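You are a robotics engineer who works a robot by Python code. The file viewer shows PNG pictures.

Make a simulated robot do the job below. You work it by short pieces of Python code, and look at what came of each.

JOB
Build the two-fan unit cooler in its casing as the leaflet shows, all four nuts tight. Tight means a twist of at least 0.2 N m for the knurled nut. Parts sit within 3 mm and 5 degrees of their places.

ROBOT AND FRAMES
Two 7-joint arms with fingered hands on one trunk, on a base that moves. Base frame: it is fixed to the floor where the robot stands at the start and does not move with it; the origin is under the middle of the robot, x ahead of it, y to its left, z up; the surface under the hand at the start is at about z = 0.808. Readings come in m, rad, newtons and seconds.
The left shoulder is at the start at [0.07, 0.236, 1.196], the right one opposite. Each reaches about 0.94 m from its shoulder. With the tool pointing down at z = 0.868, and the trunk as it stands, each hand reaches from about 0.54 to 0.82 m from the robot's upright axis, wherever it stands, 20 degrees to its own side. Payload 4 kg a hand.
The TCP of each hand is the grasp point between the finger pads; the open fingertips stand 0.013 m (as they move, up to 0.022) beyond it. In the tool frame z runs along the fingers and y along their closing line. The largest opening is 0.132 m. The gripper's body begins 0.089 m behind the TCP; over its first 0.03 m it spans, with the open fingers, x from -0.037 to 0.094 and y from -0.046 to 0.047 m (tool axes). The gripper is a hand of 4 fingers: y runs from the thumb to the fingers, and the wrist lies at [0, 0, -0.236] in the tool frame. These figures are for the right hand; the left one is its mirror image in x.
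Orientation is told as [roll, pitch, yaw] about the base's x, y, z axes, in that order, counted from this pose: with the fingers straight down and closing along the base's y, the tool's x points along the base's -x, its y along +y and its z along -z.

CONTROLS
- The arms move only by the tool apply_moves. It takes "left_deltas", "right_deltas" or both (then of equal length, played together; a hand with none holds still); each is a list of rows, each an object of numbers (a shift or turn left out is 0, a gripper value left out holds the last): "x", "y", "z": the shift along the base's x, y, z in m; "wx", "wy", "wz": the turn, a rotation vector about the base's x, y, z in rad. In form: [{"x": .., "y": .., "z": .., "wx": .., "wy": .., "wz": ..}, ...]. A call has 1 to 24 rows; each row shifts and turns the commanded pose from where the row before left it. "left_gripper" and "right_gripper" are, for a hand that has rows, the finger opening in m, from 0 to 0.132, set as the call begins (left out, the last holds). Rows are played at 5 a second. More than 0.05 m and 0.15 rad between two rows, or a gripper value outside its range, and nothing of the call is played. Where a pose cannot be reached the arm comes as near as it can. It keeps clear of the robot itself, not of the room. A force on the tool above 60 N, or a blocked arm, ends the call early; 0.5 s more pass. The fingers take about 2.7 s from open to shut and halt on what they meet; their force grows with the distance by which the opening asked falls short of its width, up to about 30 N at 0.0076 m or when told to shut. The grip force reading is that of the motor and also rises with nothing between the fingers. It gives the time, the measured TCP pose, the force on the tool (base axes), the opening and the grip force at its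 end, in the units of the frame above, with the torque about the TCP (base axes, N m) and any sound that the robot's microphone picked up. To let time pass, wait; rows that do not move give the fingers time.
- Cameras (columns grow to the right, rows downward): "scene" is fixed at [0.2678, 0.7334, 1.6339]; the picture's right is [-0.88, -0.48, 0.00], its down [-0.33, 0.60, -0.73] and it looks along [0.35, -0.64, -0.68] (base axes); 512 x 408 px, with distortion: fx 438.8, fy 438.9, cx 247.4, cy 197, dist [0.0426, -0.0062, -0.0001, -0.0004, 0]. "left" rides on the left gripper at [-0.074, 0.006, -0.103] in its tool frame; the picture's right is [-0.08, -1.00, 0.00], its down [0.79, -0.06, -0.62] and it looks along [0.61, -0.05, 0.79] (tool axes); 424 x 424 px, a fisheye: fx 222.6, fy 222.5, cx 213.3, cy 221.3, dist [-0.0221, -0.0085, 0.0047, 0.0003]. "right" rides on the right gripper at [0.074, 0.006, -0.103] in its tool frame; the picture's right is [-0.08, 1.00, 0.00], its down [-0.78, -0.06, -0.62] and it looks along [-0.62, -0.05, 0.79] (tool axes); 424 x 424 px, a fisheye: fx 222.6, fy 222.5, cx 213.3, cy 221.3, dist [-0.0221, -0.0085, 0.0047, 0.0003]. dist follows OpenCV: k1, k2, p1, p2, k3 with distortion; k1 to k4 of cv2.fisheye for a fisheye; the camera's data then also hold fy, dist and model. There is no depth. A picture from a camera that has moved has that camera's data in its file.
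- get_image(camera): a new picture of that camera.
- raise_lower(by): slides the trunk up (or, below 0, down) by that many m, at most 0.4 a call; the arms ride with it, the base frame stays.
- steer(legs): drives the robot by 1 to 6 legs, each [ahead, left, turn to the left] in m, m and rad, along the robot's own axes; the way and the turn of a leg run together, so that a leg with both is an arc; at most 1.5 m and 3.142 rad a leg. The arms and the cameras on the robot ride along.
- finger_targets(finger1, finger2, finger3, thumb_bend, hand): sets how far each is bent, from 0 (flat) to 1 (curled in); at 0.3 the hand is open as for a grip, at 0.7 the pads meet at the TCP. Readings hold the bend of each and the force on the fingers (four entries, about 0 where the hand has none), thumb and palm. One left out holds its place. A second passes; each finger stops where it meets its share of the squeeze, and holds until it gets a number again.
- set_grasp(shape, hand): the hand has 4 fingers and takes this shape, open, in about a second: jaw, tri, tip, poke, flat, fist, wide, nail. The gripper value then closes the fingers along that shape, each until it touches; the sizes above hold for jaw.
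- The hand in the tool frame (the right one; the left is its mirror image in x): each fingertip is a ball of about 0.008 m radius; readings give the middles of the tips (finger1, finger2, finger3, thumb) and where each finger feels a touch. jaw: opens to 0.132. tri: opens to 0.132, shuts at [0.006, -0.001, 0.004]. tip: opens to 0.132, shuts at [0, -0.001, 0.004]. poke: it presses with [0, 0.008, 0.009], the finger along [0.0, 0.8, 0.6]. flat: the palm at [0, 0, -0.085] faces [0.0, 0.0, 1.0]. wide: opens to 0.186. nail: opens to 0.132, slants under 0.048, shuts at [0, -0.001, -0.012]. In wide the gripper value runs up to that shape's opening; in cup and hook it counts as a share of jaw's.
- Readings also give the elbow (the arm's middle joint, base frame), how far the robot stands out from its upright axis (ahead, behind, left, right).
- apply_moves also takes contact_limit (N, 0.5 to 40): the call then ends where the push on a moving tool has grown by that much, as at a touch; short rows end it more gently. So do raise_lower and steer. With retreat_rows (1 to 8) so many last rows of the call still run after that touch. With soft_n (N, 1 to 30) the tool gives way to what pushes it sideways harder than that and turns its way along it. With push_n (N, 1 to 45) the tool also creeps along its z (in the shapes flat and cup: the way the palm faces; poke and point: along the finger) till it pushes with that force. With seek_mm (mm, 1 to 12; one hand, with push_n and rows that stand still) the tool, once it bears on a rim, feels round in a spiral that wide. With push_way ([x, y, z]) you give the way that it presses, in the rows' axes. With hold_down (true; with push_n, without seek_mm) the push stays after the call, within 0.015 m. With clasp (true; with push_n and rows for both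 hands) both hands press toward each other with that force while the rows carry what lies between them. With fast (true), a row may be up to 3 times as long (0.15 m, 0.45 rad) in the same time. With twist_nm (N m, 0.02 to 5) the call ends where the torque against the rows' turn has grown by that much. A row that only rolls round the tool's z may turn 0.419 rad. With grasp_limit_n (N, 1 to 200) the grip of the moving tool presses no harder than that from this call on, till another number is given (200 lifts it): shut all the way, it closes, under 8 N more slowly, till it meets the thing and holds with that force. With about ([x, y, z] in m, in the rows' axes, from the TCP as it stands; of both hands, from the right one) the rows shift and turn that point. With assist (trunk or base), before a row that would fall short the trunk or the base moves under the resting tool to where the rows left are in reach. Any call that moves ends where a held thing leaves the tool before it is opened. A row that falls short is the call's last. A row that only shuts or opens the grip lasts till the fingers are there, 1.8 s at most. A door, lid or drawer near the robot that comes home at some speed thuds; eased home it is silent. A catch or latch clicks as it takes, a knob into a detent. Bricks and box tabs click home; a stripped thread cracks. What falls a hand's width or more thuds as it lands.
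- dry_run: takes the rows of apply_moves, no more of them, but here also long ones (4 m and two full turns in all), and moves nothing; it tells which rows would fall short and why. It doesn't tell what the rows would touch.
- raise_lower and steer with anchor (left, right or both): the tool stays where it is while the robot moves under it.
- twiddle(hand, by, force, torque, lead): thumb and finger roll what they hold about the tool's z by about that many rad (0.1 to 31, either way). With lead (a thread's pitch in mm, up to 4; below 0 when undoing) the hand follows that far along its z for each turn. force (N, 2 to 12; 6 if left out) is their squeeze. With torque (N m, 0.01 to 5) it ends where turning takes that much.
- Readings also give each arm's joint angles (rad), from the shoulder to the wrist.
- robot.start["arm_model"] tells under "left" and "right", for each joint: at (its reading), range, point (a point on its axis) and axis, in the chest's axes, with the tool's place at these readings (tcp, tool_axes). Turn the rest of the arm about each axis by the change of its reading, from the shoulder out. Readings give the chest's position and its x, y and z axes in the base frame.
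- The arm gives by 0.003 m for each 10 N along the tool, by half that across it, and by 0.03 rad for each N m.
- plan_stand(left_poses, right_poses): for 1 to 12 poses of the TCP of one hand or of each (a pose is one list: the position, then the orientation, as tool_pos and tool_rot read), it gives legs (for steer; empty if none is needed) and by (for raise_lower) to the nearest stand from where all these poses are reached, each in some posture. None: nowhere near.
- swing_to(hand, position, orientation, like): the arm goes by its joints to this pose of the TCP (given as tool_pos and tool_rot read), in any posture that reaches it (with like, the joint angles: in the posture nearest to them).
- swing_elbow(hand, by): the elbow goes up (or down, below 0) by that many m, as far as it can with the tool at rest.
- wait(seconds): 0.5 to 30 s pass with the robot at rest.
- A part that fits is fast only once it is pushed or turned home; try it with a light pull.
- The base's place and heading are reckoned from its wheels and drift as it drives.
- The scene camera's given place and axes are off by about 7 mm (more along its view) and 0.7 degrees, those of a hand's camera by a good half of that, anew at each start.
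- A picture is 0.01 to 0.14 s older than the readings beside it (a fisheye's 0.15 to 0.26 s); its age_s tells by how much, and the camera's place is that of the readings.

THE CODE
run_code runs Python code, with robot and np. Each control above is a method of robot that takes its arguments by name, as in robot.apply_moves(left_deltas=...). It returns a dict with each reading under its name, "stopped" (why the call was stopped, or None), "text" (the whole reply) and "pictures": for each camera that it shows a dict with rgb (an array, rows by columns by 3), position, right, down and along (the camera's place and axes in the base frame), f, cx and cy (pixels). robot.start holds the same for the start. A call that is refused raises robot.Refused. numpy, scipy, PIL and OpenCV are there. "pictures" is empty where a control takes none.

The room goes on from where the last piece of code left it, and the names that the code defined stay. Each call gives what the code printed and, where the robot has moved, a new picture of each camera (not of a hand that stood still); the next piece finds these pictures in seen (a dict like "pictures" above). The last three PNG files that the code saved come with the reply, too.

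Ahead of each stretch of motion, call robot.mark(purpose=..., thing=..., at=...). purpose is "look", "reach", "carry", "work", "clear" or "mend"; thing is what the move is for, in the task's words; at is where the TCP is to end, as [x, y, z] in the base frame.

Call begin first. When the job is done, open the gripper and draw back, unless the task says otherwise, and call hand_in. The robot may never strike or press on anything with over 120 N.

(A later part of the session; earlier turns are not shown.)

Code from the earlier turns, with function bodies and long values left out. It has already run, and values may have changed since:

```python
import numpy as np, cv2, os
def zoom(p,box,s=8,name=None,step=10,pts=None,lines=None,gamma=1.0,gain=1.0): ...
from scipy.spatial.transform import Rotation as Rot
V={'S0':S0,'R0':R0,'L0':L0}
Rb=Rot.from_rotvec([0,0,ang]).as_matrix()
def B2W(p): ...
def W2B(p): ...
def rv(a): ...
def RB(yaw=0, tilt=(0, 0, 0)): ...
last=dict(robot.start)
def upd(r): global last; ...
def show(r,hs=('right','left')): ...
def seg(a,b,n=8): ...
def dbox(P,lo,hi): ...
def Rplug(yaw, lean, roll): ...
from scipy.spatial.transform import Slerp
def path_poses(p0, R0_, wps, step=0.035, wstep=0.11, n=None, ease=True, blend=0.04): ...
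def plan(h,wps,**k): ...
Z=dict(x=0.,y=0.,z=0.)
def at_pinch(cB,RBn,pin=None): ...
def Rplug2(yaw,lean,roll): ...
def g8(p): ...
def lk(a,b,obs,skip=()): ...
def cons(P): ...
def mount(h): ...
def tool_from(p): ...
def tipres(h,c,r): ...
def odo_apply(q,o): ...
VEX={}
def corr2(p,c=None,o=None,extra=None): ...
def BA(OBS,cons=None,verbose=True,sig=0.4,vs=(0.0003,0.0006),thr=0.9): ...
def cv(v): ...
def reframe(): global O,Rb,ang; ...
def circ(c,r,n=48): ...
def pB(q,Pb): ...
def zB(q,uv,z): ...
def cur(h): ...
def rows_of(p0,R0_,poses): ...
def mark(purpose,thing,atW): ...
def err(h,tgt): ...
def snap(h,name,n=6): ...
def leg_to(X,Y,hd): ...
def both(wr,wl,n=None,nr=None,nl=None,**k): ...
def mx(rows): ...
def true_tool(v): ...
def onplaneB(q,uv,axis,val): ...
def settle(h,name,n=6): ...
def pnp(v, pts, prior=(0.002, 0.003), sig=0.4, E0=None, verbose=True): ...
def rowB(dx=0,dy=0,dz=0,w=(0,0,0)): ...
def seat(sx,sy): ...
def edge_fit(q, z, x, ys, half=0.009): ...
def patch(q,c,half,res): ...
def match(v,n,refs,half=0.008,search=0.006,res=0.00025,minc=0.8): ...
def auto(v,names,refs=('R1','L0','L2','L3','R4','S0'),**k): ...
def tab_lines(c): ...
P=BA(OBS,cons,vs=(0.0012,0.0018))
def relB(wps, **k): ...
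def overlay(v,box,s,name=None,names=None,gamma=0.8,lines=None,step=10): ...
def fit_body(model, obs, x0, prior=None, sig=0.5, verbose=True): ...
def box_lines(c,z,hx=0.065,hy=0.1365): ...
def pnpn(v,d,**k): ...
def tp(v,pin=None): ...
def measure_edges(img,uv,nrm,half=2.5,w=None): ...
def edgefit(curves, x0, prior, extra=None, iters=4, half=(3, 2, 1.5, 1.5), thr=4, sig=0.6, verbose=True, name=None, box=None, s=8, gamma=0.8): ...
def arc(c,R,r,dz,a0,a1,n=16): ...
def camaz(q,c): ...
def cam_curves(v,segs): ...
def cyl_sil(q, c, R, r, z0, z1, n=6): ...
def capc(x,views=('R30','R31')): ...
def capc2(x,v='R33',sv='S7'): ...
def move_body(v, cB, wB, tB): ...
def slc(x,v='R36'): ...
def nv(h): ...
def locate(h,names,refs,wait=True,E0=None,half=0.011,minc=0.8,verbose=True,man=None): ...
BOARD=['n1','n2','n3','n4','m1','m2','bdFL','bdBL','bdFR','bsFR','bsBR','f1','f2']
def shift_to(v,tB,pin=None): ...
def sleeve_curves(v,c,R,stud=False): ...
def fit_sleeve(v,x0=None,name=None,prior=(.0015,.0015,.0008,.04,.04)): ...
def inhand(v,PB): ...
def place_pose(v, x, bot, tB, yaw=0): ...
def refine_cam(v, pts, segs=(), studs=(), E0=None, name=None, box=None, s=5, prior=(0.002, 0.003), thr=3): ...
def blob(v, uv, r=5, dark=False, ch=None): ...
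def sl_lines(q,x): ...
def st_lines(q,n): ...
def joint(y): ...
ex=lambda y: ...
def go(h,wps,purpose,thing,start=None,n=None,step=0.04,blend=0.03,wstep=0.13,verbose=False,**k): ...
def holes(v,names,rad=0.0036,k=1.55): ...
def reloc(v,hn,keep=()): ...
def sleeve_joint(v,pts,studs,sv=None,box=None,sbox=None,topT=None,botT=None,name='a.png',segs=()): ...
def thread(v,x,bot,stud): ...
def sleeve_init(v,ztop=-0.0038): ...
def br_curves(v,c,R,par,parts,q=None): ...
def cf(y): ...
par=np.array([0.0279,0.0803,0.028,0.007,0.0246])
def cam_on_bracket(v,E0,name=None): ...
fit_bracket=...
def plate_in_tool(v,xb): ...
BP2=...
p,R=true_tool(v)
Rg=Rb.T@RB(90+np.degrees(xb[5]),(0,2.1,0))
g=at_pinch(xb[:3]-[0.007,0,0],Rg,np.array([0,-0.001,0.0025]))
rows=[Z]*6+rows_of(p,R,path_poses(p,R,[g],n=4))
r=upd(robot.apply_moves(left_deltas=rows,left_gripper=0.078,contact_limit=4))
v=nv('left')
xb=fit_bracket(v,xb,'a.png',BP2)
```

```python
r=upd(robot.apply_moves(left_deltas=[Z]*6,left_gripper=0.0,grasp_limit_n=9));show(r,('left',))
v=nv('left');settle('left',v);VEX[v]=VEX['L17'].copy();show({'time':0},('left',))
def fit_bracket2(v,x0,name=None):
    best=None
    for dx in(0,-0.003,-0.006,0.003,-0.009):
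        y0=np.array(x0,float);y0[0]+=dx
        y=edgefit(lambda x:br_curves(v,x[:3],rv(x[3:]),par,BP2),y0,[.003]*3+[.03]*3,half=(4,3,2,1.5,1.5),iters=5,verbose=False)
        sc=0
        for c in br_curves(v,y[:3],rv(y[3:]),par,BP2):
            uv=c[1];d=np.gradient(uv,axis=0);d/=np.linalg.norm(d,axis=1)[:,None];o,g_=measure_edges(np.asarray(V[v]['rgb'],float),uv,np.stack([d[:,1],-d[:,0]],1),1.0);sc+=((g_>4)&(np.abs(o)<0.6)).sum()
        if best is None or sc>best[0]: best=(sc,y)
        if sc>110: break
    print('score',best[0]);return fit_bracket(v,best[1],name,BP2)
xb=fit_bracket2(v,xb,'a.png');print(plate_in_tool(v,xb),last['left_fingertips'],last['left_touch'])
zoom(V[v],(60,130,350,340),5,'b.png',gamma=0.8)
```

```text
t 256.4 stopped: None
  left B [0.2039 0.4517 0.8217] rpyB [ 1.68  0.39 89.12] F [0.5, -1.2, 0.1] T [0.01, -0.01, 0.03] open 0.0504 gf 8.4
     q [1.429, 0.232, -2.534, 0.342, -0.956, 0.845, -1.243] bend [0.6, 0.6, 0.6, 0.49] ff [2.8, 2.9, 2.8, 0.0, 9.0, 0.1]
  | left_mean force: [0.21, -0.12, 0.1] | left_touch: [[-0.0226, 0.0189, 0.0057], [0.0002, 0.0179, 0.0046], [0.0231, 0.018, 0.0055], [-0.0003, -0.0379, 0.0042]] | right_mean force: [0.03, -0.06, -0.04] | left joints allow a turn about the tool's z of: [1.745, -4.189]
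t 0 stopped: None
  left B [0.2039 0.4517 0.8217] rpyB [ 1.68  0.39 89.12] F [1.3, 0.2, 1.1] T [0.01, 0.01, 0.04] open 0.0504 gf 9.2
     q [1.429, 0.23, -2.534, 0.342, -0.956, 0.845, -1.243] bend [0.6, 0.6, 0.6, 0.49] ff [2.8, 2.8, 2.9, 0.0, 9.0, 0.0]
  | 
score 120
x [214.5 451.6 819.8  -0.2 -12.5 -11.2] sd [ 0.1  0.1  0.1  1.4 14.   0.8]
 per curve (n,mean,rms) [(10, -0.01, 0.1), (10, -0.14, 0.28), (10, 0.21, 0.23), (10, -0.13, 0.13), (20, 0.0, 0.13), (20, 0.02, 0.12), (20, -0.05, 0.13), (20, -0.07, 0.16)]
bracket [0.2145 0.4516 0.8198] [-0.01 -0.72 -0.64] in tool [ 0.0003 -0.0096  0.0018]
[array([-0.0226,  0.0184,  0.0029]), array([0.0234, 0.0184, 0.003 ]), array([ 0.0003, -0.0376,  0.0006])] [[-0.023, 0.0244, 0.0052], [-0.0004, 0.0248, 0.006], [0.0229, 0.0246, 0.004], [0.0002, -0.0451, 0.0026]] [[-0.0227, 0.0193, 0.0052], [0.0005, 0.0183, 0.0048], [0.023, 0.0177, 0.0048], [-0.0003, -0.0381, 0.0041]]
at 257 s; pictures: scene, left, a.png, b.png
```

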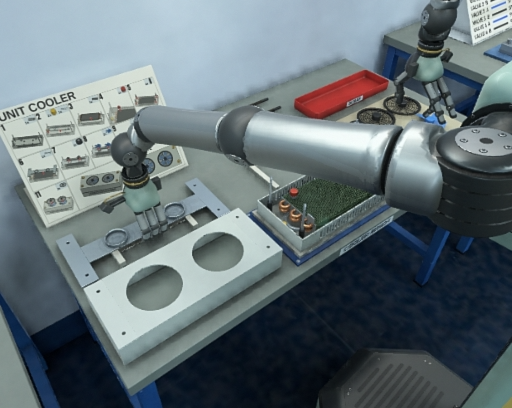

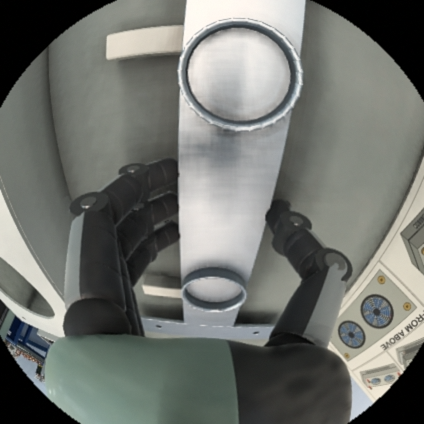

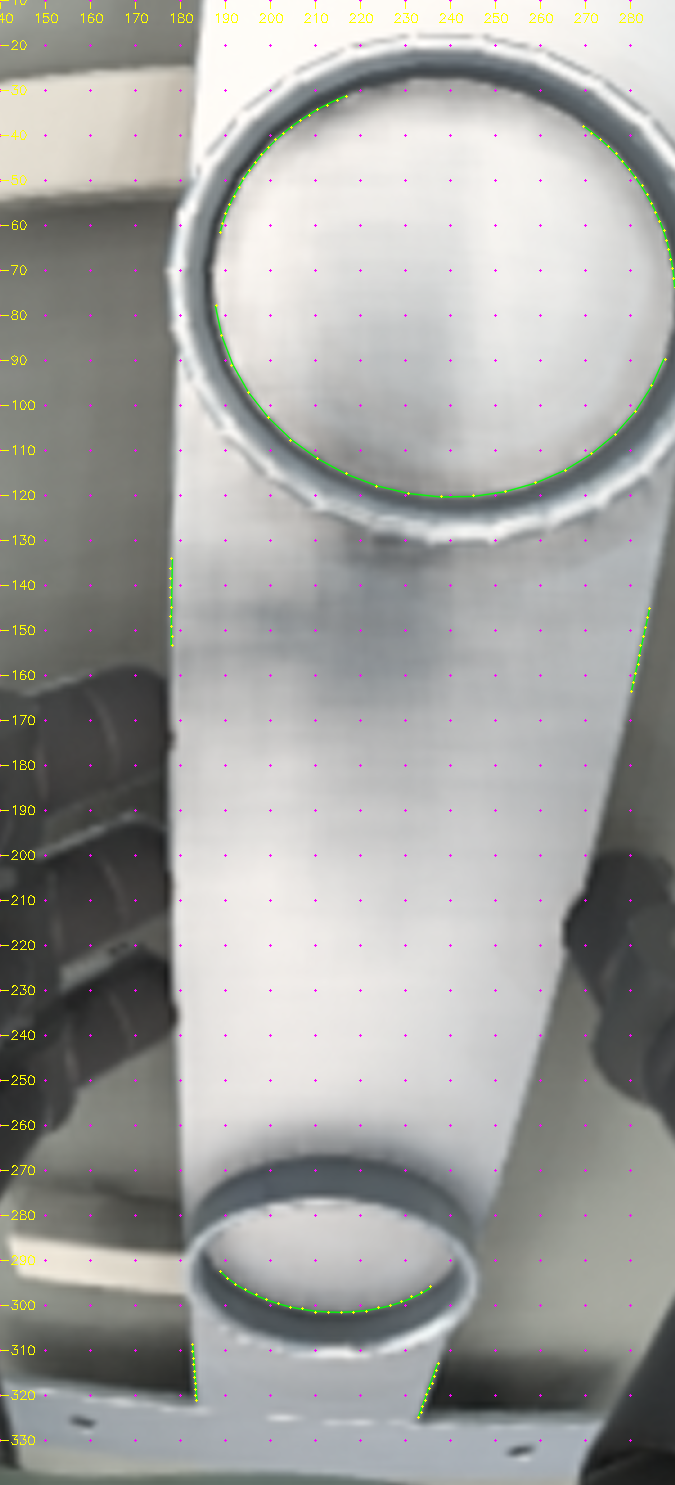

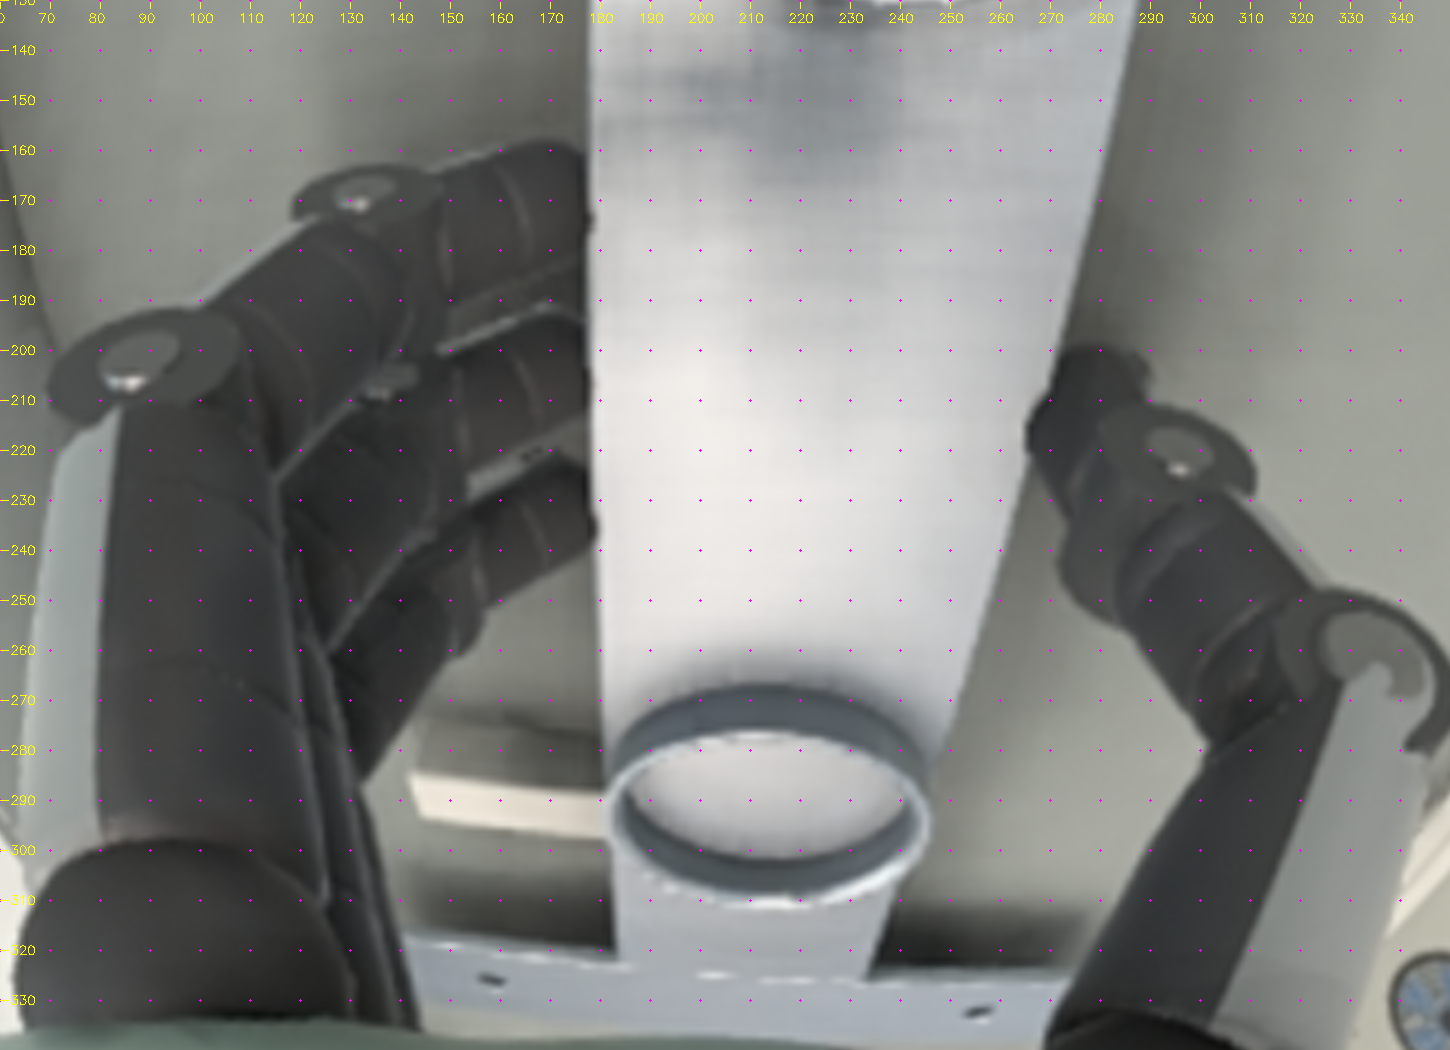

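```python
mark('carry','bracket',B2W(np.array([-0.009,0,0.867])))
r=upd(robot.apply_moves(left_deltas=[Z,Z,rowB(0,0,0.002),rowB(-0.001,0,0.003),rowB(-0.001,0,0.003),Z,Z],grasp_limit_n=13));show(r,('left',))
xb[2]+=0.007;xb[0]-=0.002
for k in range(2):
    v=nv('left');r=upd(robot.wait(seconds=0.7));snap('left',v);VEX[v]=VEX['L17'].copy();show(r,('left',))
    xb=fit_bracket2(v,xb,'a.png');print(plate_in_tool(v,xb),last['left_fingertips'])
zoom(V[v],(60,130,350,340),5,'b.png',gamma=0.8)
```

```text
t 258.5 stopped: None
  left B [0.2035 0.4535 0.8292] rpyB [ 1.78  0.4  89.03] F [-0.2, 0.5, -4.1] T [-0.01, 0.04, 0.0] open 0.0504 gf 12.9
     q [1.454, 0.251, -2.473, 0.377, -1.012, 0.791, -1.29] bend [0.6, 0.6, 0.6, 0.49] ff [4.1, 4.2, 4.1, 0.0, 12.5, 0.0]
  | left_mean force: [-0.32, 0.25, -4.18] | left_touch: [[-0.0226, 0.0187, 0.0054], [-0.0001, 0.0192, 0.0051], [0.0238, 0.0182, 0.0052], [0.0, -0.0369, 0.0032]] | right_mean force: [-0.12, -0.23, 0.19] | left joints allow a turn about the tool's z of: [1.745, -4.363]
t 259.2 stopped: None
  left B [0.2034 0.4534 0.8292] rpyB [ 1.78  0.39 89.02] F [-0.4, 0.4, -4.8] T [-0.02, 0.03, 0.02] open 0.0504 gf 13.5
     q [1.454, 0.251, -2.473, 0.377, -1.012, 0.792, -1.29] bend [0.6, 0.6, 0.6, 0.49] ff [4.0, 4.1, 4.1, 0.1, 12.6, 0.1]
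  | left_mean force: [0.13, 0.3, -4.12] | left_touch: [[-0.0227, 0.0186, 0.005], [0.0002, 0.0189, 0.0047], [0.0225, 0.0185, 0.0055], [-0.0004, -0.0367, 0.0039]] | right_mean force: [-0.02, 0.0, 0.08]
score 120
x [213.9 453.2 826.7   0.5   2.3 -13.7] sd [ 0.1  0.1  0.1  1.5 13.7  0.8]
 per curve (n,mean,rms) [(10, -0.02, 0.08), (10, -0.14, 0.27), (10, 0.09, 0.14), (10, -0.01, 0.09), (20, -0.02, 0.15), (20, 0.04, 0.1), (20, -0.07, 0.14), (20, -0.02, 0.13)]
bracket [0.2139 0.4532 0.8267] [ 0.03  0.13 -0.78] in tool [ 0.0003 -0.0095  0.0024]
[array([-0.0226,  0.0185,  0.0032]), array([0.0234, 0.0185, 0.0032]), array([ 0.0003, -0.0375,  0.0015])] [[-0.023, 0.0244, 0.0052], [-0.0006, 0.0242, 0.0059], [0.0229, 0.0246, 0.004], [-0.0008, -0.0438, 0.0043]]
t 259.9 stopped: None
  left B [0.2034 0.4534 0.8291] rpyB [ 1.78  0.39 89.02] F [0.1, 0.4, -4.9] T [0.03, 0.04, -0.03] open 0.0504 gf 13.6
     q [1.454, 0.251, -2.473, 0.377, -1.012, 0.791, -1.29] bend [0.6, 0.6, 0.6, 0.49] ff [4.1, 4.2, 4.1, 0.0, 12.5, 0.0]
  | left_mean force: [0.31, 0.15, -3.99] | left_touch: [[-0.023, 0.0194, 0.0056], [-0.0009, 0.019, 0.0053], [0.0226, 0.0179, 0.0049], [-0.0001, -0.0372, 0.0039]] | right_mean force: [0.05, -0.13, -0.07]
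score 120
x [213.9 453.2 826.6   0.9   1.4 -13.6] sd [ 0.1  0.1  0.1  1.5 13.6  0.8]
 per curve (n,mean,rms) [(10, -0.02, 0.09), (10, -0.15, 0.27), (10, 0.1, 0.16), (10, -0.02, 0.08), (20, -0.02, 0.15), (20, 0.04, 0.09), (20, -0.07, 0.14), (20, -0.02, 0.14)]
bracket [0.2139 0.4532 0.8266] [ 0.05  0.08 -0.78] in tool [ 0.0003 -0.0095  0.0024]
[array([-0.0226,  0.0185,  0.0032]), array([0.0234, 0.0185, 0.0033]), array([ 0.0003, -0.0375,  0.0015])] [[-0.023, 0.0244, 0.0052], [-0.0006, 0.0242, 0.0059], [0.0229, 0.0246, 0.004], [-0.0008, -0.0438, 0.0043]]
at 260 s; pictures: scene, left, a.png, b.png
```

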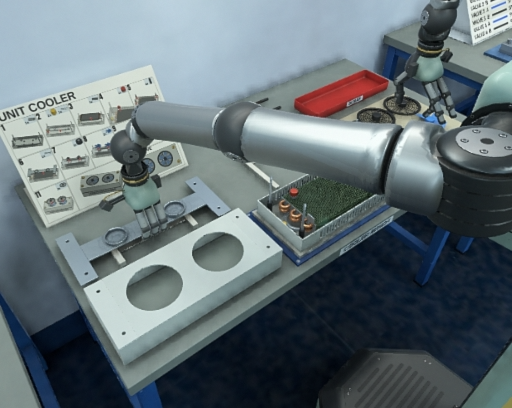

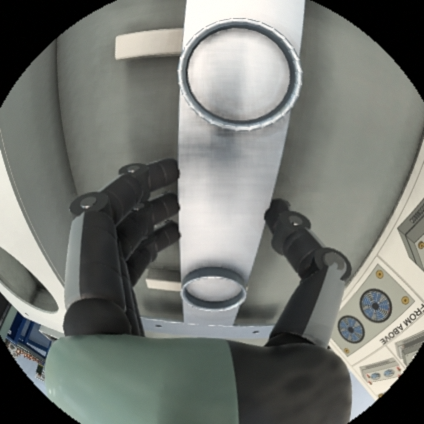

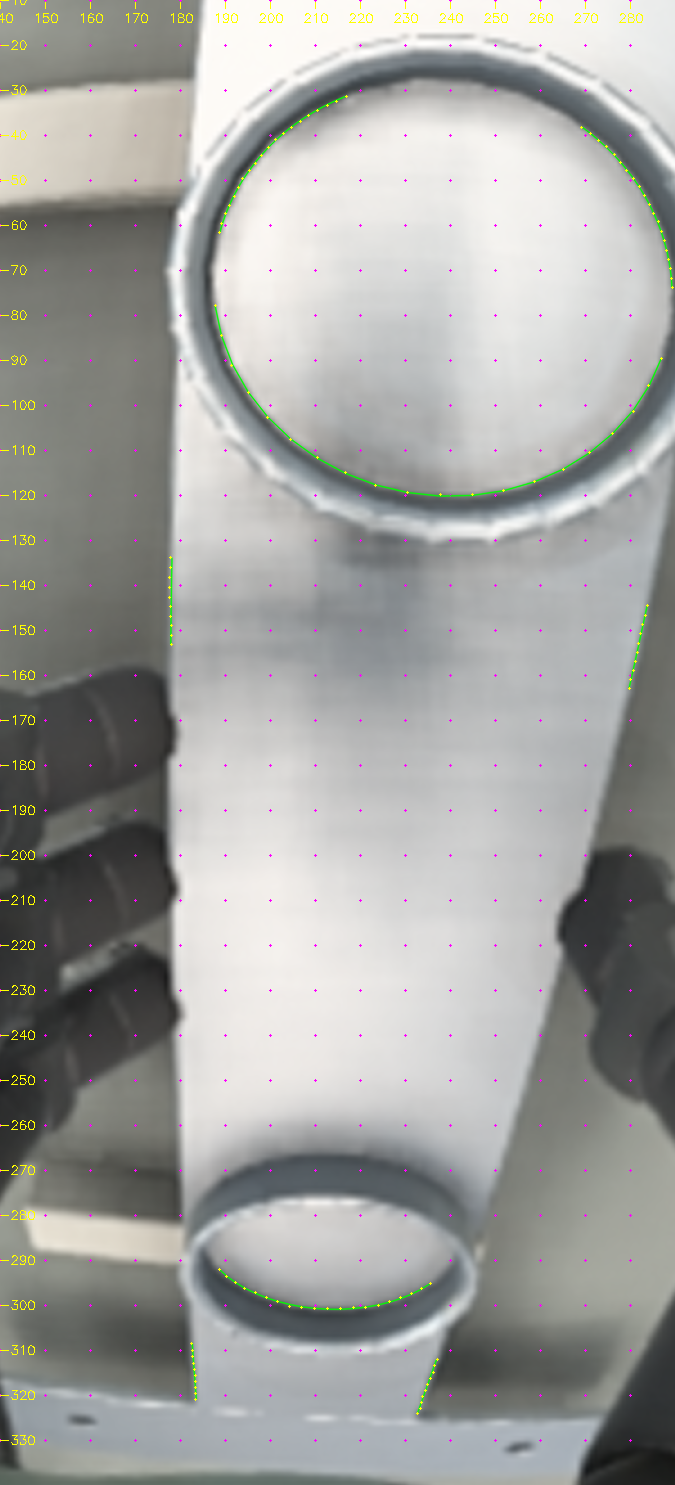

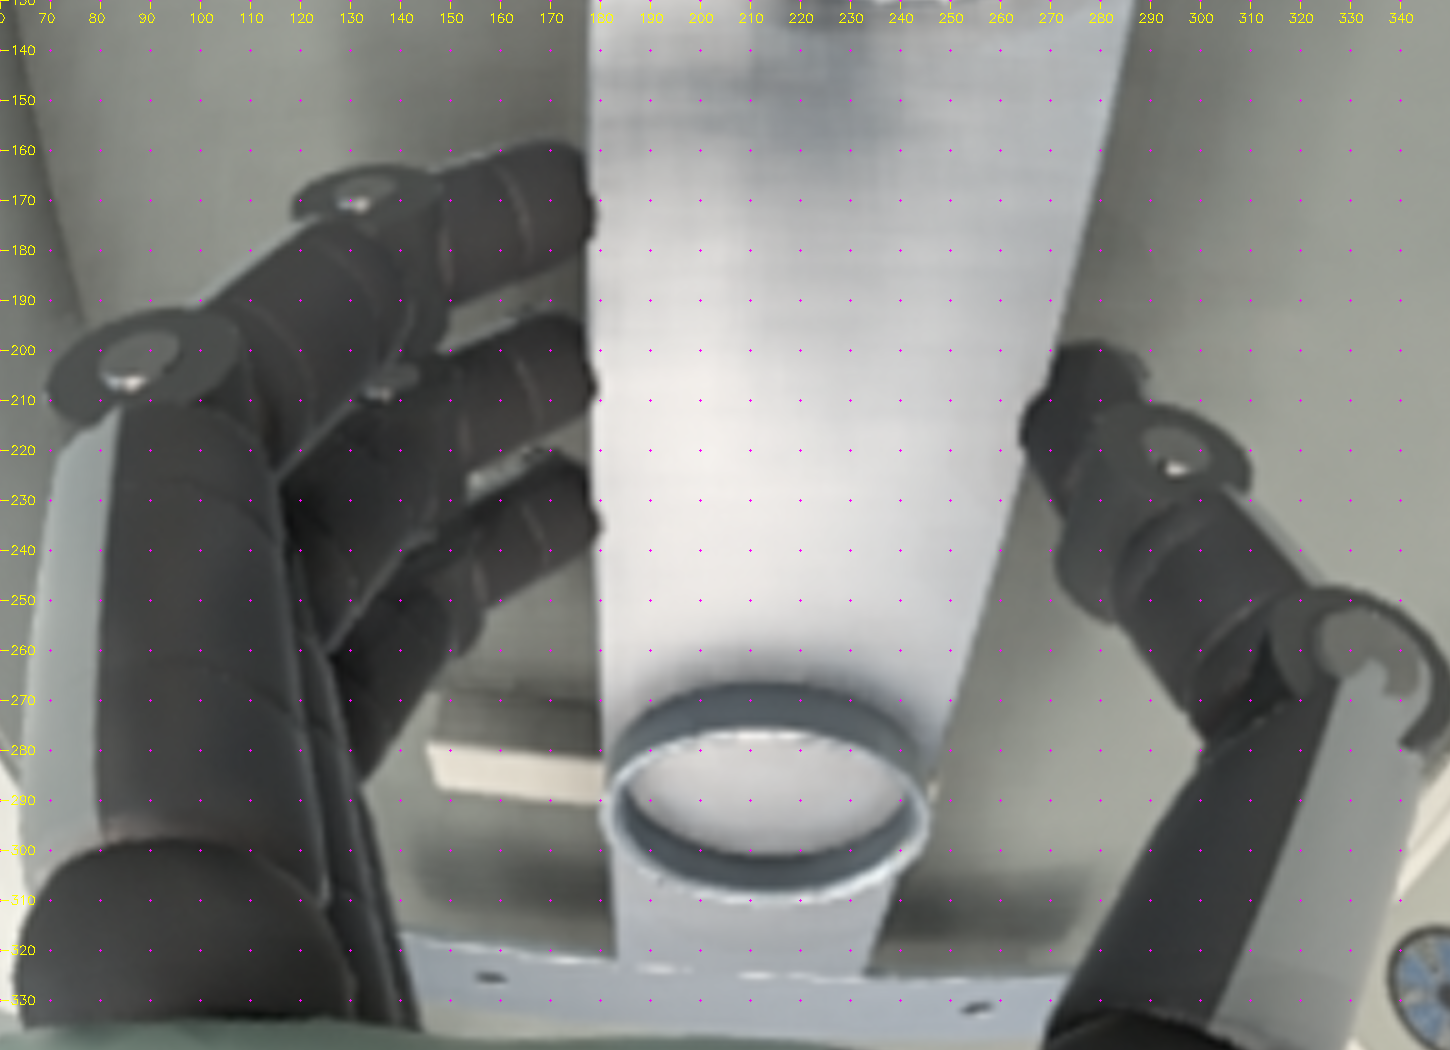

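```python
from PIL import Image
ims=[]
for c in ['scene','left','right']:
    r=robot.get_image(camera=c)
    p=r['pictures'][c]
    im=Image.fromarray(p['rgb']); im=im.resize((im.width*2,im.height*2),Image.LANCZOS); im.save(f'/tmp/now_{c}.png')
print(cur('left'),cur('right'))
print({k:np.round(P[k],4) for k in P})
```

```text
(array([0.8545, 0.1838, 0.8291]), array([[-0.4264, -0.904 , -0.0311],
       [-0.9045,  0.4264,  0.0071],
       [ 0.0068,  0.0311, -0.9995]])) (array([ 0.3815, -0.4013,  0.9944]), array([[-0.4083, -0.9128, -0.009 ],
       [-0.9129,  0.4083,  0.0038],
       [ 0.0002,  0.0097, -1.    ]]))
{'bdBL': array([ 0.6205, -0.4917,  0.8081]), 'bdBR': array([ 0.4785, -0.8061,  0.8085]), 'bdFL': array([ 0.2882, -0.3415,  0.8083]), 'bdFR': array([ 0.1468, -0.6549,  0.808 ]), 'bhBL': array([0.9752, 0.3234, 0.8191]), 'bhBR': array([ 0.8278, -0.0026,  0.8193]), 'bhFL': array([0.8652, 0.3729, 0.8191]), 'bhFR': array([0.7185, 0.0471, 0.8191]), 'bsBL': array([0.6612, 0.0123, 0.8082]), 'bsBR': array([ 0.4822, -0.3848,  0.8076]), 'bsFL': array([0.4833, 0.093 , 0.808 ]), 'bsFR': array([ 0.3043, -0.3045,  0.8076]), 'ccBL': array([0.8347, 0.416 , 0.863 ]), 'ccBR': array([0.6699, 0.0495, 0.8622]), 'ccFR': array([0.5143, 0.1198, 0.8624]), 'chBL': array([0.8027, 0.4058, 0.8624]), 'chBR': array([0.6564, 0.0801, 0.8628]), 'chFR': array([0.5463, 0.1298, 0.8626]), 'coBL': array([ 0.7755, -0.129 ,  0.841 ]), 'coBR': array([ 0.6618, -0.3762,  0.8406]), 'coFL': array([ 0.6571, -0.0754,  0.8418]), 'coFR': array([ 0.545 , -0.3233,  0.8418]), 'drain': array([0.5584, 0.022 , 0.8179]), 'f1': array([ 0.3878, -0.5374,  0.8298]), 'f2': array([ 0.3388, -0.646 ,  0.8294]), 'g1': array([ 0.5006, -0.5937,  0.8255]), 'g2': array([ 0.4446, -0.7159,  0.826 ]), 'hold': array([ 0.2033, -0.6105,  0.814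 ]), 'htB': array([ 0.7446, -0.4305,  0.8211]), 'htF': array([ 0.6811, -0.4025,  0.8207]), 'm1': array([ 0.4356, -0.4524,  0.8378]), 'm2': array([ 0.5396, -0.4957,  0.8377]), 'n1': array([ 0.309 , -0.3858,  0.82  ]), 'n2': array([ 0.282 , -0.4385,  0.8201]), 'n3': array([ 0.2448, -0.5512,  0.8201]), 'n4': array([ 0.4887, -0.4708,  0.8201]), 'red': array([ 0.2425, -0.6236,  0.826 ]), 's1': array([ 0.3588, -0.4089,  0.8575]), 's2': array([ 0.3342, -0.4634,  0.8573]), 's3': array([ 0.3095, -0.5182,  0.8573]), 's4': array([ 0.2849, -0.5726,  0.8574]), 'sBLil': array([ 0.5741, -0.0666,  0.8244]), 'sBLir': array([ 0.566 , -0.0838,  0.8243]), 'sBLol': array([ 0.5877, -0.0732,  0.8245]), 'sBLor': array([ 0.5801, -0.0904,  0.8248]), 'sFLil': array([ 0.4813, -0.0247,  0.8242]), 'sFLir': array([ 0.4738, -0.042 ,  0.824 ]), 'sFLol': array([ 0.4671, -0.0183,  0.8243]), 'sFLor': array([ 0.4596, -0.0362,  0.8242]), 'stBL': array([ 0.6109, -0.008 ,  0.9447]), 'stBR': array([ 0.4643, -0.3339,  0.9447]), 'stFL': array([0.5013, 0.0417, 0.9444]), 'stFR': array([ 0.3544, -0.2841,  0.9443]), 'stopB': array([ 0.4517, -0.2995,  0.8172]), 'stopF': array([ 0.3878, -0.2708,  0.8173]), 'tLb': array([ 0.6864, -0.0881,  0.8607]), 'tLf': array([ 0.664 , -0.078 ,  0.8603]), 'tRb': array([ 0.6576, -0.3745,  0.8604]), 'tRf': array([ 0.6362, -0.3642,  0.8606]), 'valve': array([ 0.7476, -0.1443,  0.8484]), 'wBL': array([0.6416, 0.002 , 0.8603]), 'wBR': array([ 0.4777, -0.3631,  0.8603]), 'wFL': array([0.488 , 0.0717, 0.8605]), 'wFR': array([ 0.3243, -0.2937,  0.8601]), 'yel': array([ 0.2021, -0.6114,  0.8309]), 'plug': array([0.5584, 0.0219, 0.834 ]), 'cap': array([ 0.5706, -0.0638,  0.872 ])}
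at 260 s; pictures: now_scene.png, now_left.png, now_right.png
```

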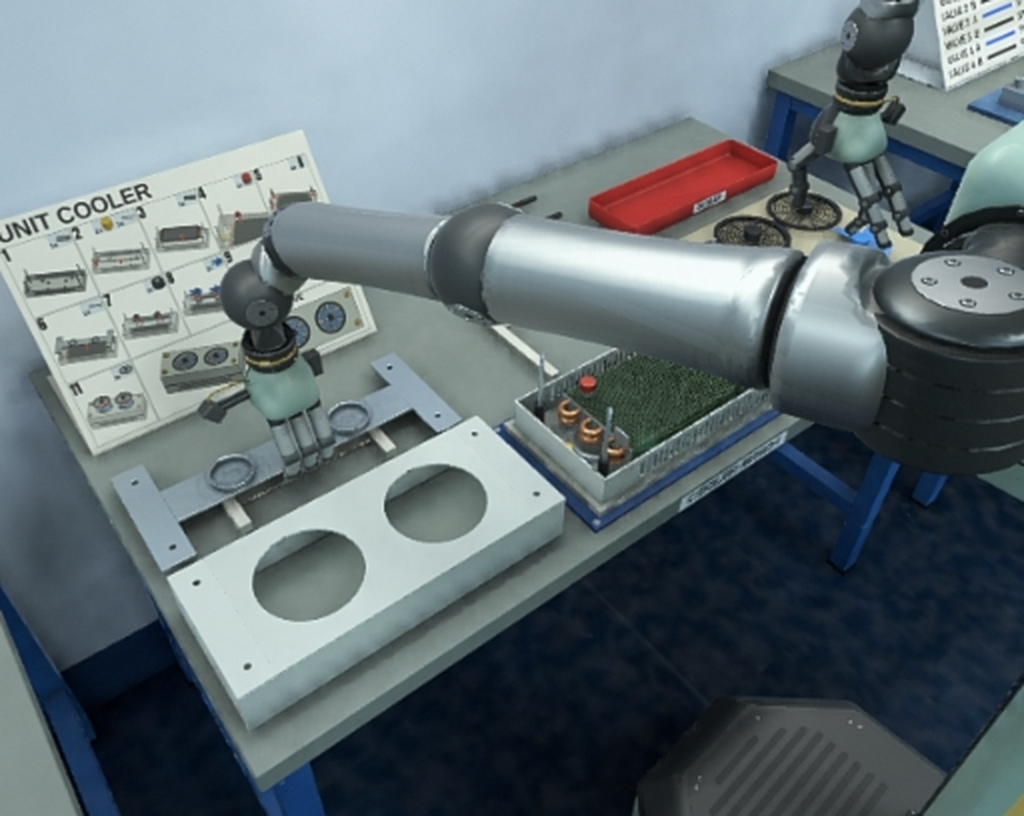

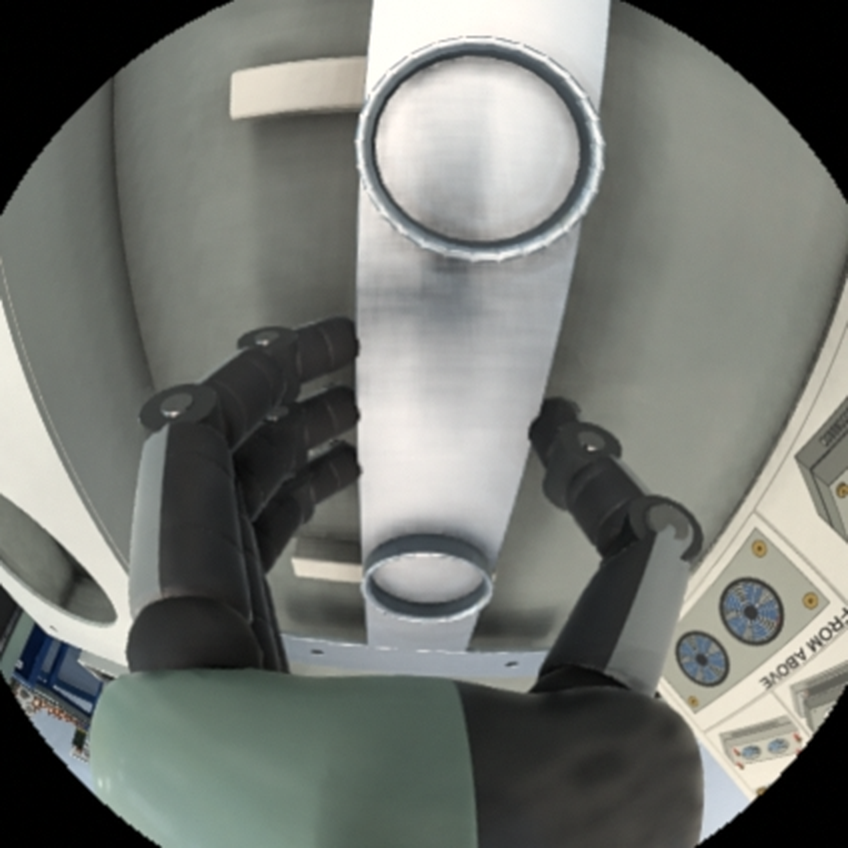

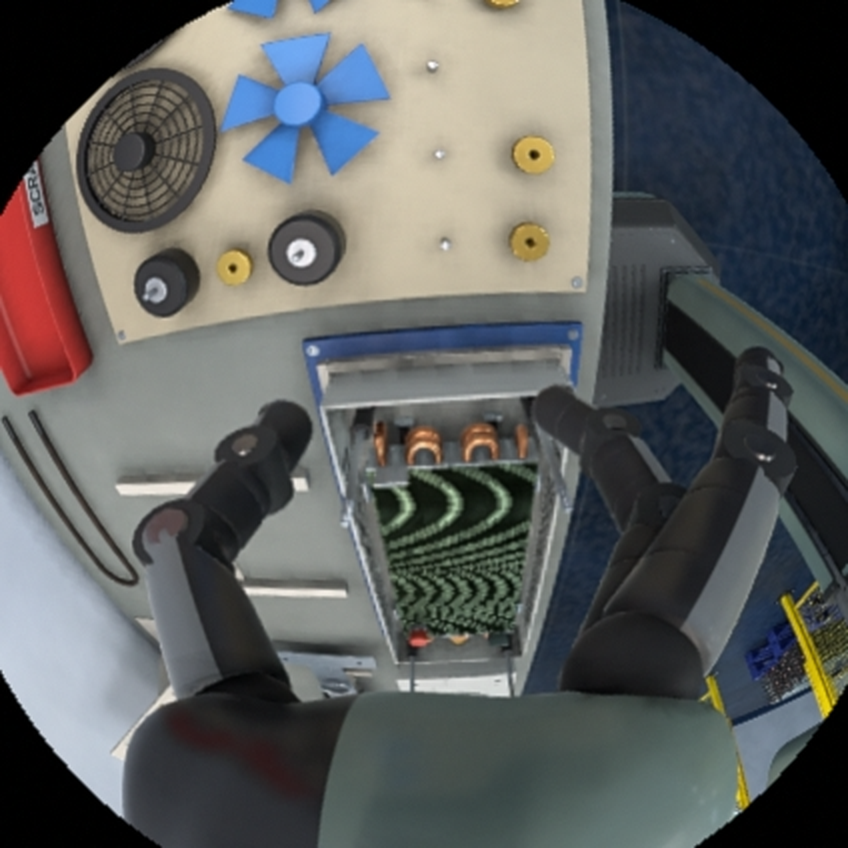

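```python
def smooth_poses(p0,R0_,wps,n,blend=0.04,ramp=0.3,e0=True,e1=True):
    Ps=np.array([p0]+[w[0] for w in wps],float);Rs=[R0_]+[w[1] for w in wps]
    L=[max(np.linalg.norm(Ps[i+1]-Ps[i]),0.3*Rot.from_matrix(Rs[i+1]@Rs[i].T).magnitude(),1e-6) for i in range(len(Ps)-1)]
    s=np.concatenate([[0],np.cumsum(L)]);sl=Slerp(s,Rot.from_matrix(np.array(Rs)))
    t=(np.arange(n)+0.5)/n;w=np.ones(n)
    if e0: w*=np.sin(np.clip(t/ramp,0,1)*np.pi/2)
    if e1: w*=np.sin(np.clip((1-t)/ramp,0,1)*np.pi/2)
    u=np.clip(np.cumsum(w)/w.sum()*s[-1],0,s[-1])
    lin=lambda x:np.stack([np.interp(x,s,Ps[:,k]) for k in range(3)],-1)
    return [(lin(np.linspace(x-b,x+b,15)).mean(0),sl(x).as_matrix()) for x in u for b in[max(0,min(blend,x,s[-1]-x))]]
def gos(h,wps,purpose,thing,n,start=None,blend=0.04,ramp=0.3,dry=False,verbose=False,**k):
    p,R=cur(h) if start is None else start
    ps=smooth_poses(p,R,wps,n,blend,ramp);rows=rows_of(p,R,ps);print(mx(rows))
    if verbose: print(np.array([W2B(a) for a,b in ps]).round(3))
    d=robot.dry_run(**{h+'_deltas':rows})['text']
    if dry: print(d);return rows
    if not d.startswith('every row'): print(d);raise RuntimeError('not in reach')
    if purpose: mark(purpose,thing,wps[-1][0])
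    r=upd(robot.apply_moves(**{h+'_deltas':rows},**k));show(r,(h,));return r
wcorr=-xb[3:]
w1=move_body(v,xb[:3],wcorr*0,[0.200,0.453,0.90]);w2=move_body(v,xb[:3],wcorr*0.3,[0.16,0.42,0.975]);w3=move_body(v,xb[:3],wcorr,[0.0,0.0,0.975])
rows=gos('left',[w1,w2,w3],'carry','bracket',24,start=true_tool(v),dry=True,verbose=True)
```

```text
(24, np.float64(0.0328), np.float64(0.001))
[[ 0.204  0.454  0.833]
 [ 0.202  0.454  0.843]
 [ 0.199  0.454  0.86 ]
 [ 0.194  0.453  0.882]
 [ 0.186  0.448  0.907]
 [ 0.174  0.44   0.933]
 [ 0.16   0.427  0.958]
 [ 0.147  0.407  0.973]
 [ 0.135  0.38   0.978]
 [ 0.123  0.349  0.978]
 [ 0.112  0.319  0.978]
 [ 0.1    0.288  0.978]
 [ 0.088  0.257  0.978]
 [ 0.077  0.227  0.978]
 [ 0.065  0.196  0.978]
 [ 0.053  0.165  0.978]
 [ 0.042  0.135  0.978]
 [ 0.03   0.105  0.978]
 [ 0.019  0.076  0.978]
 [ 0.01   0.051  0.978]
 [ 0.002  0.029  0.978]
 [-0.004  0.014  0.978]
 [-0.008  0.004  0.978]
 [-0.009  0.     0.978]]
every row is in reach
left fingertips at the last pose, as now bent (base frame): [[0.46, -0.11, 0.973], [0.452, -0.132, 0.972], [0.442, -0.152, 0.973], [0.513, -0.16, 0.972]]
at 260 s; pictures: scene
```

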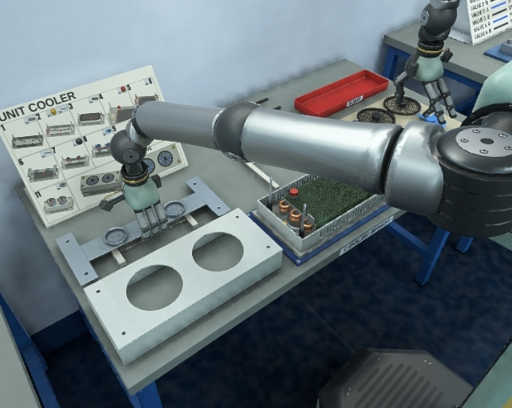

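```python
w3=move_body(v,xb[:3],wcorr*0.95,[0.012,0.04,0.975]);w4=move_body(v,xb[:3],wcorr,[0.0,0.0,0.965])
r=gos('left',[w1,w2,w3,w4],'carry','bracket',24,start=true_tool(v))
vl=nv('left');settle('left',vl);vr=nv('right');snap('right',vr);vs=nv('scene');snap('scene',vs)
show(last,('left',));print(vl,vr,vs)
for k in(vl,vr,vs):
    im=Image.fromarray(np.clip(V[k]['rgb'],0,255).astype(np.uint8));im.resize((im.width*2,im.height*2),Image.LANCZOS).save(f'/tmp/v_{k}.png')
```

```text
(24, np.float64(0.0328), np.float64(0.001))
t 265.9 stopped: None
  left B [-0.0108  0.0005  0.9684] rpyB [ 1.79  0.37 89.99] F [0.9, 0.3, -4.5] T [-0.01, 0.04, 0.0] open 0.0504 gf 13.1
     q [1.854, 0.054, -1.869, 1.782, -1.227, 0.244, 0.047] bend [0.6, 0.6, 0.6, 0.49] ff [3.9, 4.8, 4.0, 0.0, 12.7, 0.0]
  | left_touch: [[-0.0229, 0.0191, 0.0051], [-0.0003, 0.0186, 0.0051], [0.0225, 0.0172, 0.0052], [-0.0003, -0.0387, 0.004]] | left joints allow a turn about the tool's z of: [3.316, -2.967]
t 266.4 stopped: None
  left B [-0.0109  0.0003  0.9686] rpyB [ 1.77  0.35 89.95] F [-0.5, 0.4, -4.6] T [0.01, 0.01, -0.01] open 0.0504 gf 13.4
     q [1.854, 0.052, -1.869, 1.782, -1.227, 0.244, 0.047] bend [0.6, 0.6, 0.6, 0.49] ff [3.8, 4.8, 4.1, 0.0, 12.7, 0.0]
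  | left_mean force: [0.2, -0.06, -3.95] | left_touch: [[-0.0229, 0.0189, 0.0047], [0.0002, 0.0182, 0.005], [0.0228, 0.0183, 0.005], [0.0003, -0.0377, 0.0047]] | right_mean force: [0.18, 0.25, -0.03]
L30 R67 S15
at 266 s; pictures: scene, left, v_L30.png, v_R67.png, v_S15.png
```

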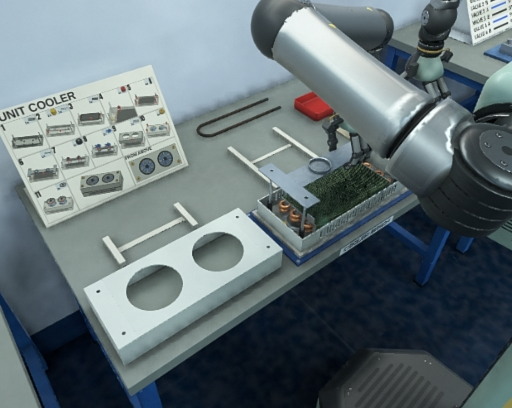

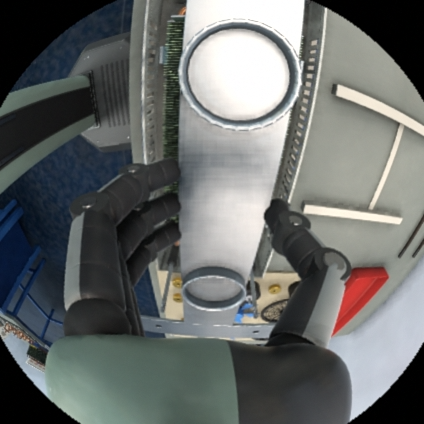

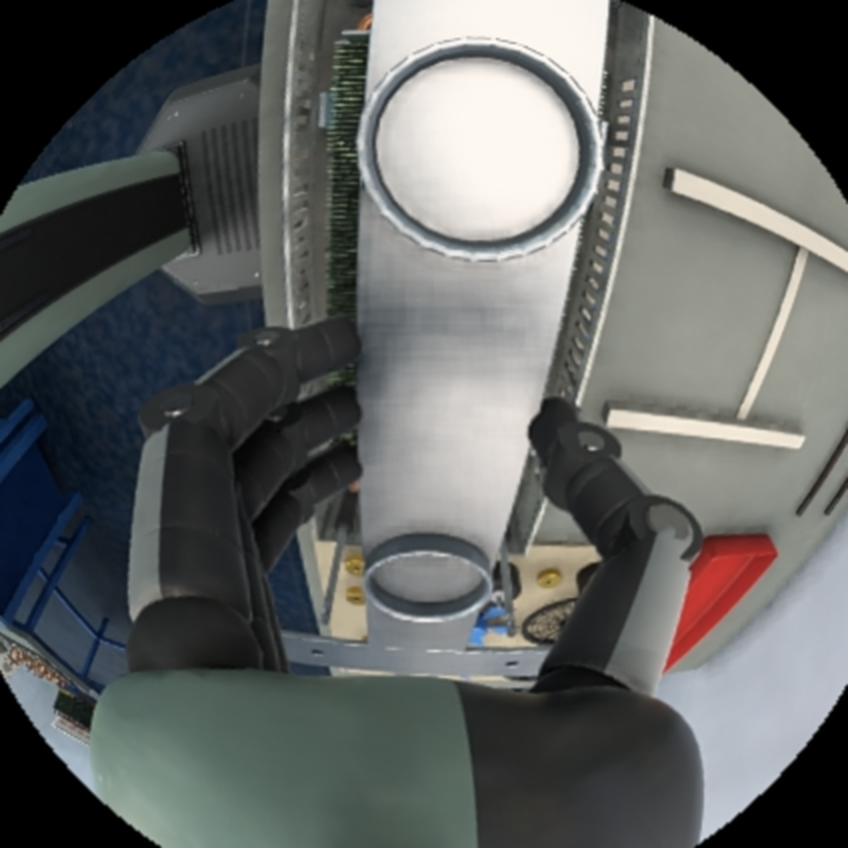

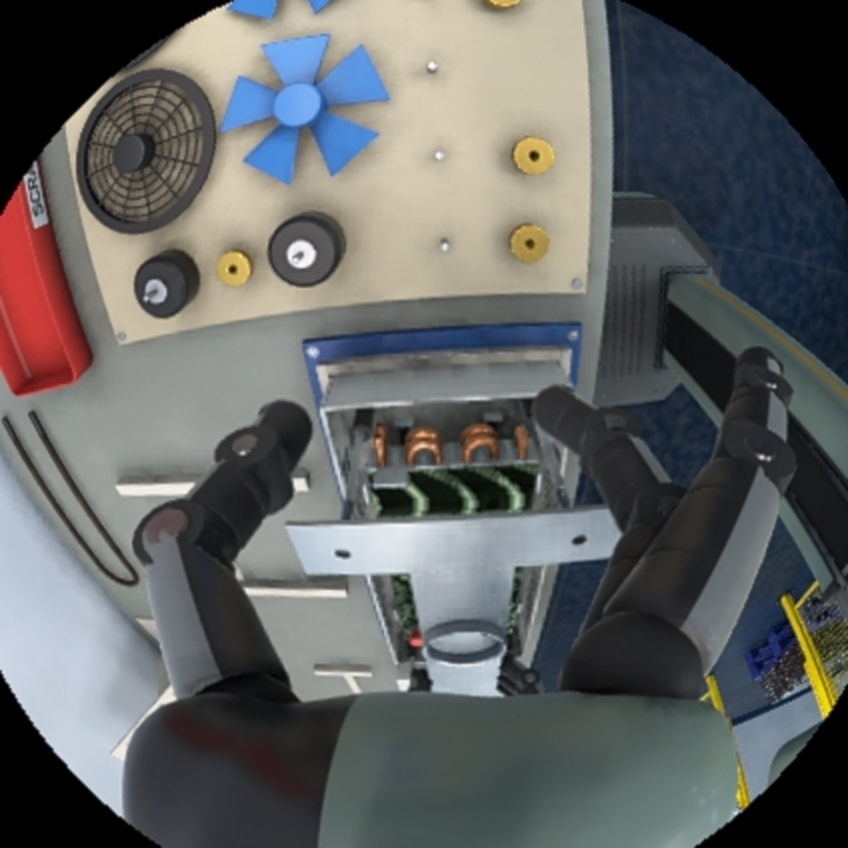

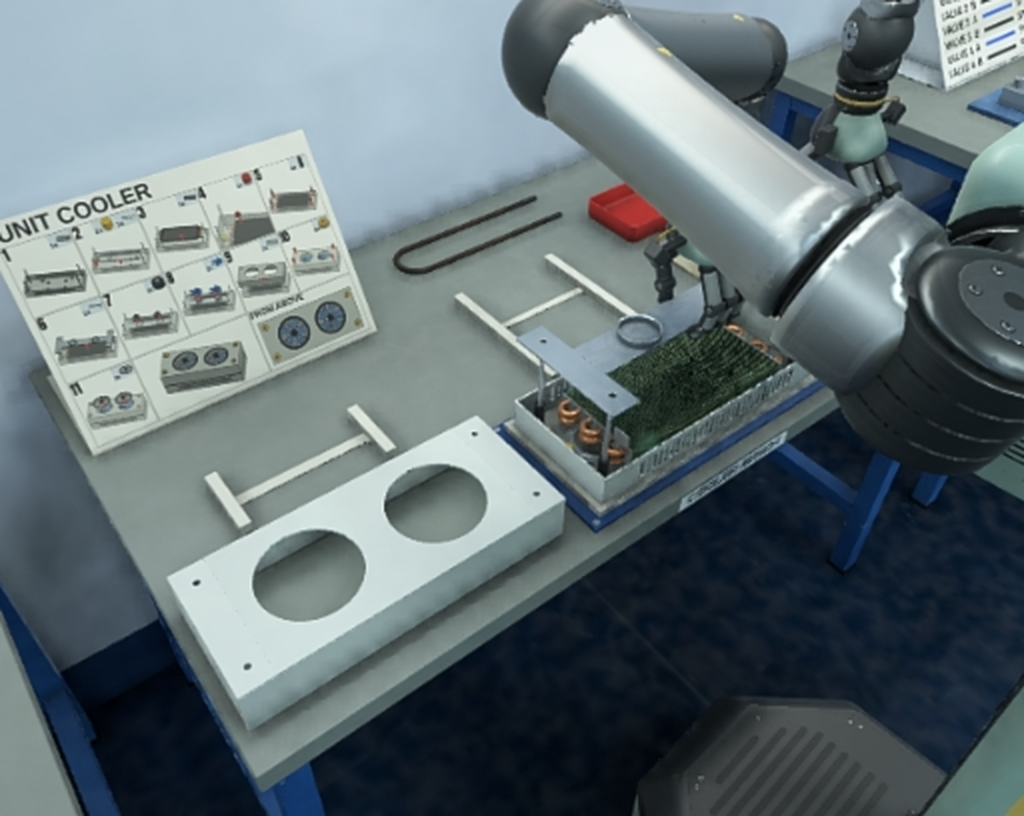

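```python
VEX[vl]=VEX['L29'].copy();VEX[vr]=VEX['R66'].copy();VEX[vs]=np.zeros(6)
o=auto(vr,BOARD,refs=('R36','R44','R51','R54','R61'),half=0.011,minc=0.8);print(o)
pnpn(vr,o,E0=VEX['R66']);tp(vr)
# in-hand pose
pl,Rl=true_tool('L29');pn,Rn=true_tool(vl)
cB=W2B(pn+Rn@Rl.T@(B2W(xb[:3])-pl));Rn_=Rb.T@Rn@Rl.T@Rb@rv(xb[3:]);x0=np.r_[cB,Rot.from_matrix(Rn_).as_rotvec()];print(x0.round(4))
xh=fit_bracket(vl,x0,None,BP2)
HOL={'BR':[0.0603,-0.1787,0],'FR':[-0.0603,-0.1787,0],'BL':[0.0603,0.1787,0],'FL':[-0.0603,0.1787,0]}
def hl(vv,x,r=0.004):
    R=rv(x[3:]);L=[pB(cv(vv),arc(x[:3]+R@np.array(h),R,r,0,0,360,20)) for h in HOL.values()]
    for s_ in(1,-1): L.append(pB(cv(vv),np.vstack([seg(a,b,8) for a,b in zip([[-.0855,s_*.16,0],[.0855,s_*.16,0],[.0855,s_*.201,0],[-.0855,s_*.201,0]],[[.0855,s_*.16,0],[.0855,s_*.201,0],[-.0855,s_*.201,0],[-.0855,s_*.16,0]])])@R.T+x[:3]))
    return L
overlay(vr,(135,220,325,310),8,'/tmp/a.png',names=['stBR','stFR'],lines=hl(vr,xh))
overlay(vs,(245,150,335,245),12,'/tmp/b.png',names=['stBL','stFL','wBL','wFL'],lines=hl(vs,xh))
overlay(vl,(130,260,290,350),9,'/tmp/c.png',names=['stBR','stFR','n1','n2','n4'],lines=hl(vl,xh))
```

```text
{'n1': (np.float64(264.2383091947692), np.float64(121.39969658676894)), 'n2': (np.float64(266.57078417684625), np.float64(77.45971543406449)), 'n4': (np.float64(116.08229537176882), np.float64(134.29329106261844)), 'm1': (np.float64(150.13571703213475), np.float64(126.64907975604679)), 'm2': (np.float64(77.59536228126157), np.float64(145.16711526509107)), 'bdFL': (np.float64(287.9161537187603), np.float64(141.00142329361586)), 'bdBL': (np.float64(60.4174971984894), np.float64(167.4973856820054)), 'bsFR': (np.float64(286.1745546003084), np.float64(167.0125199338948)), 'bsBR': (np.float64(155.951497036229), np.float64(175.30203905600132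)), 'f1': (np.float64(148.40819286729737), np.float64(51.97736438229518))}
R67 pnp [-2.6  1.8  0.2 -1.7  1.1 -1.6] sd [0.7 0.8 0.5 2.6 2.3 1.4] res [[0.4, 0.1], [-0.2, 0.4], [0.1, -0.1], [0.3, 0.2], [-0.3, 0.0], [-0.2, 0.4], [-0.1, 0.4], [-0.1, -0.4], [-0.0, -0.4], [0.0, -0.5]]
R67 pinch B [ 0.0115 -0.2763  0.9906] rpy [ 0.61  0.11 90.11]
[-0.0004  0.0003  0.9662  0.0016  0.0011  0.0026]
x [ -0.3   0.2 965.6   0.2  -0.    2.3] sd [ 0.1  0.1  0.1  1.4 13.7  0.8]
 per curve (n,mean,rms) [(10, 0.05, 0.22), (10, -0.31, 0.37), (10, 0.08, 0.38), (10, 0.03, 0.1), (20, -0.05, 0.14), (20, 0.0, 0.11), (20, -0.08, 0.14), (20, -0.02, 0.12)]
bracket [-0.0003  0.0002  0.9656] [ 0.01 -0.    0.13] in tool [ 0.0004 -0.0095  0.0029]
at 266 s; pictures: a.png, b.png, c.png
```

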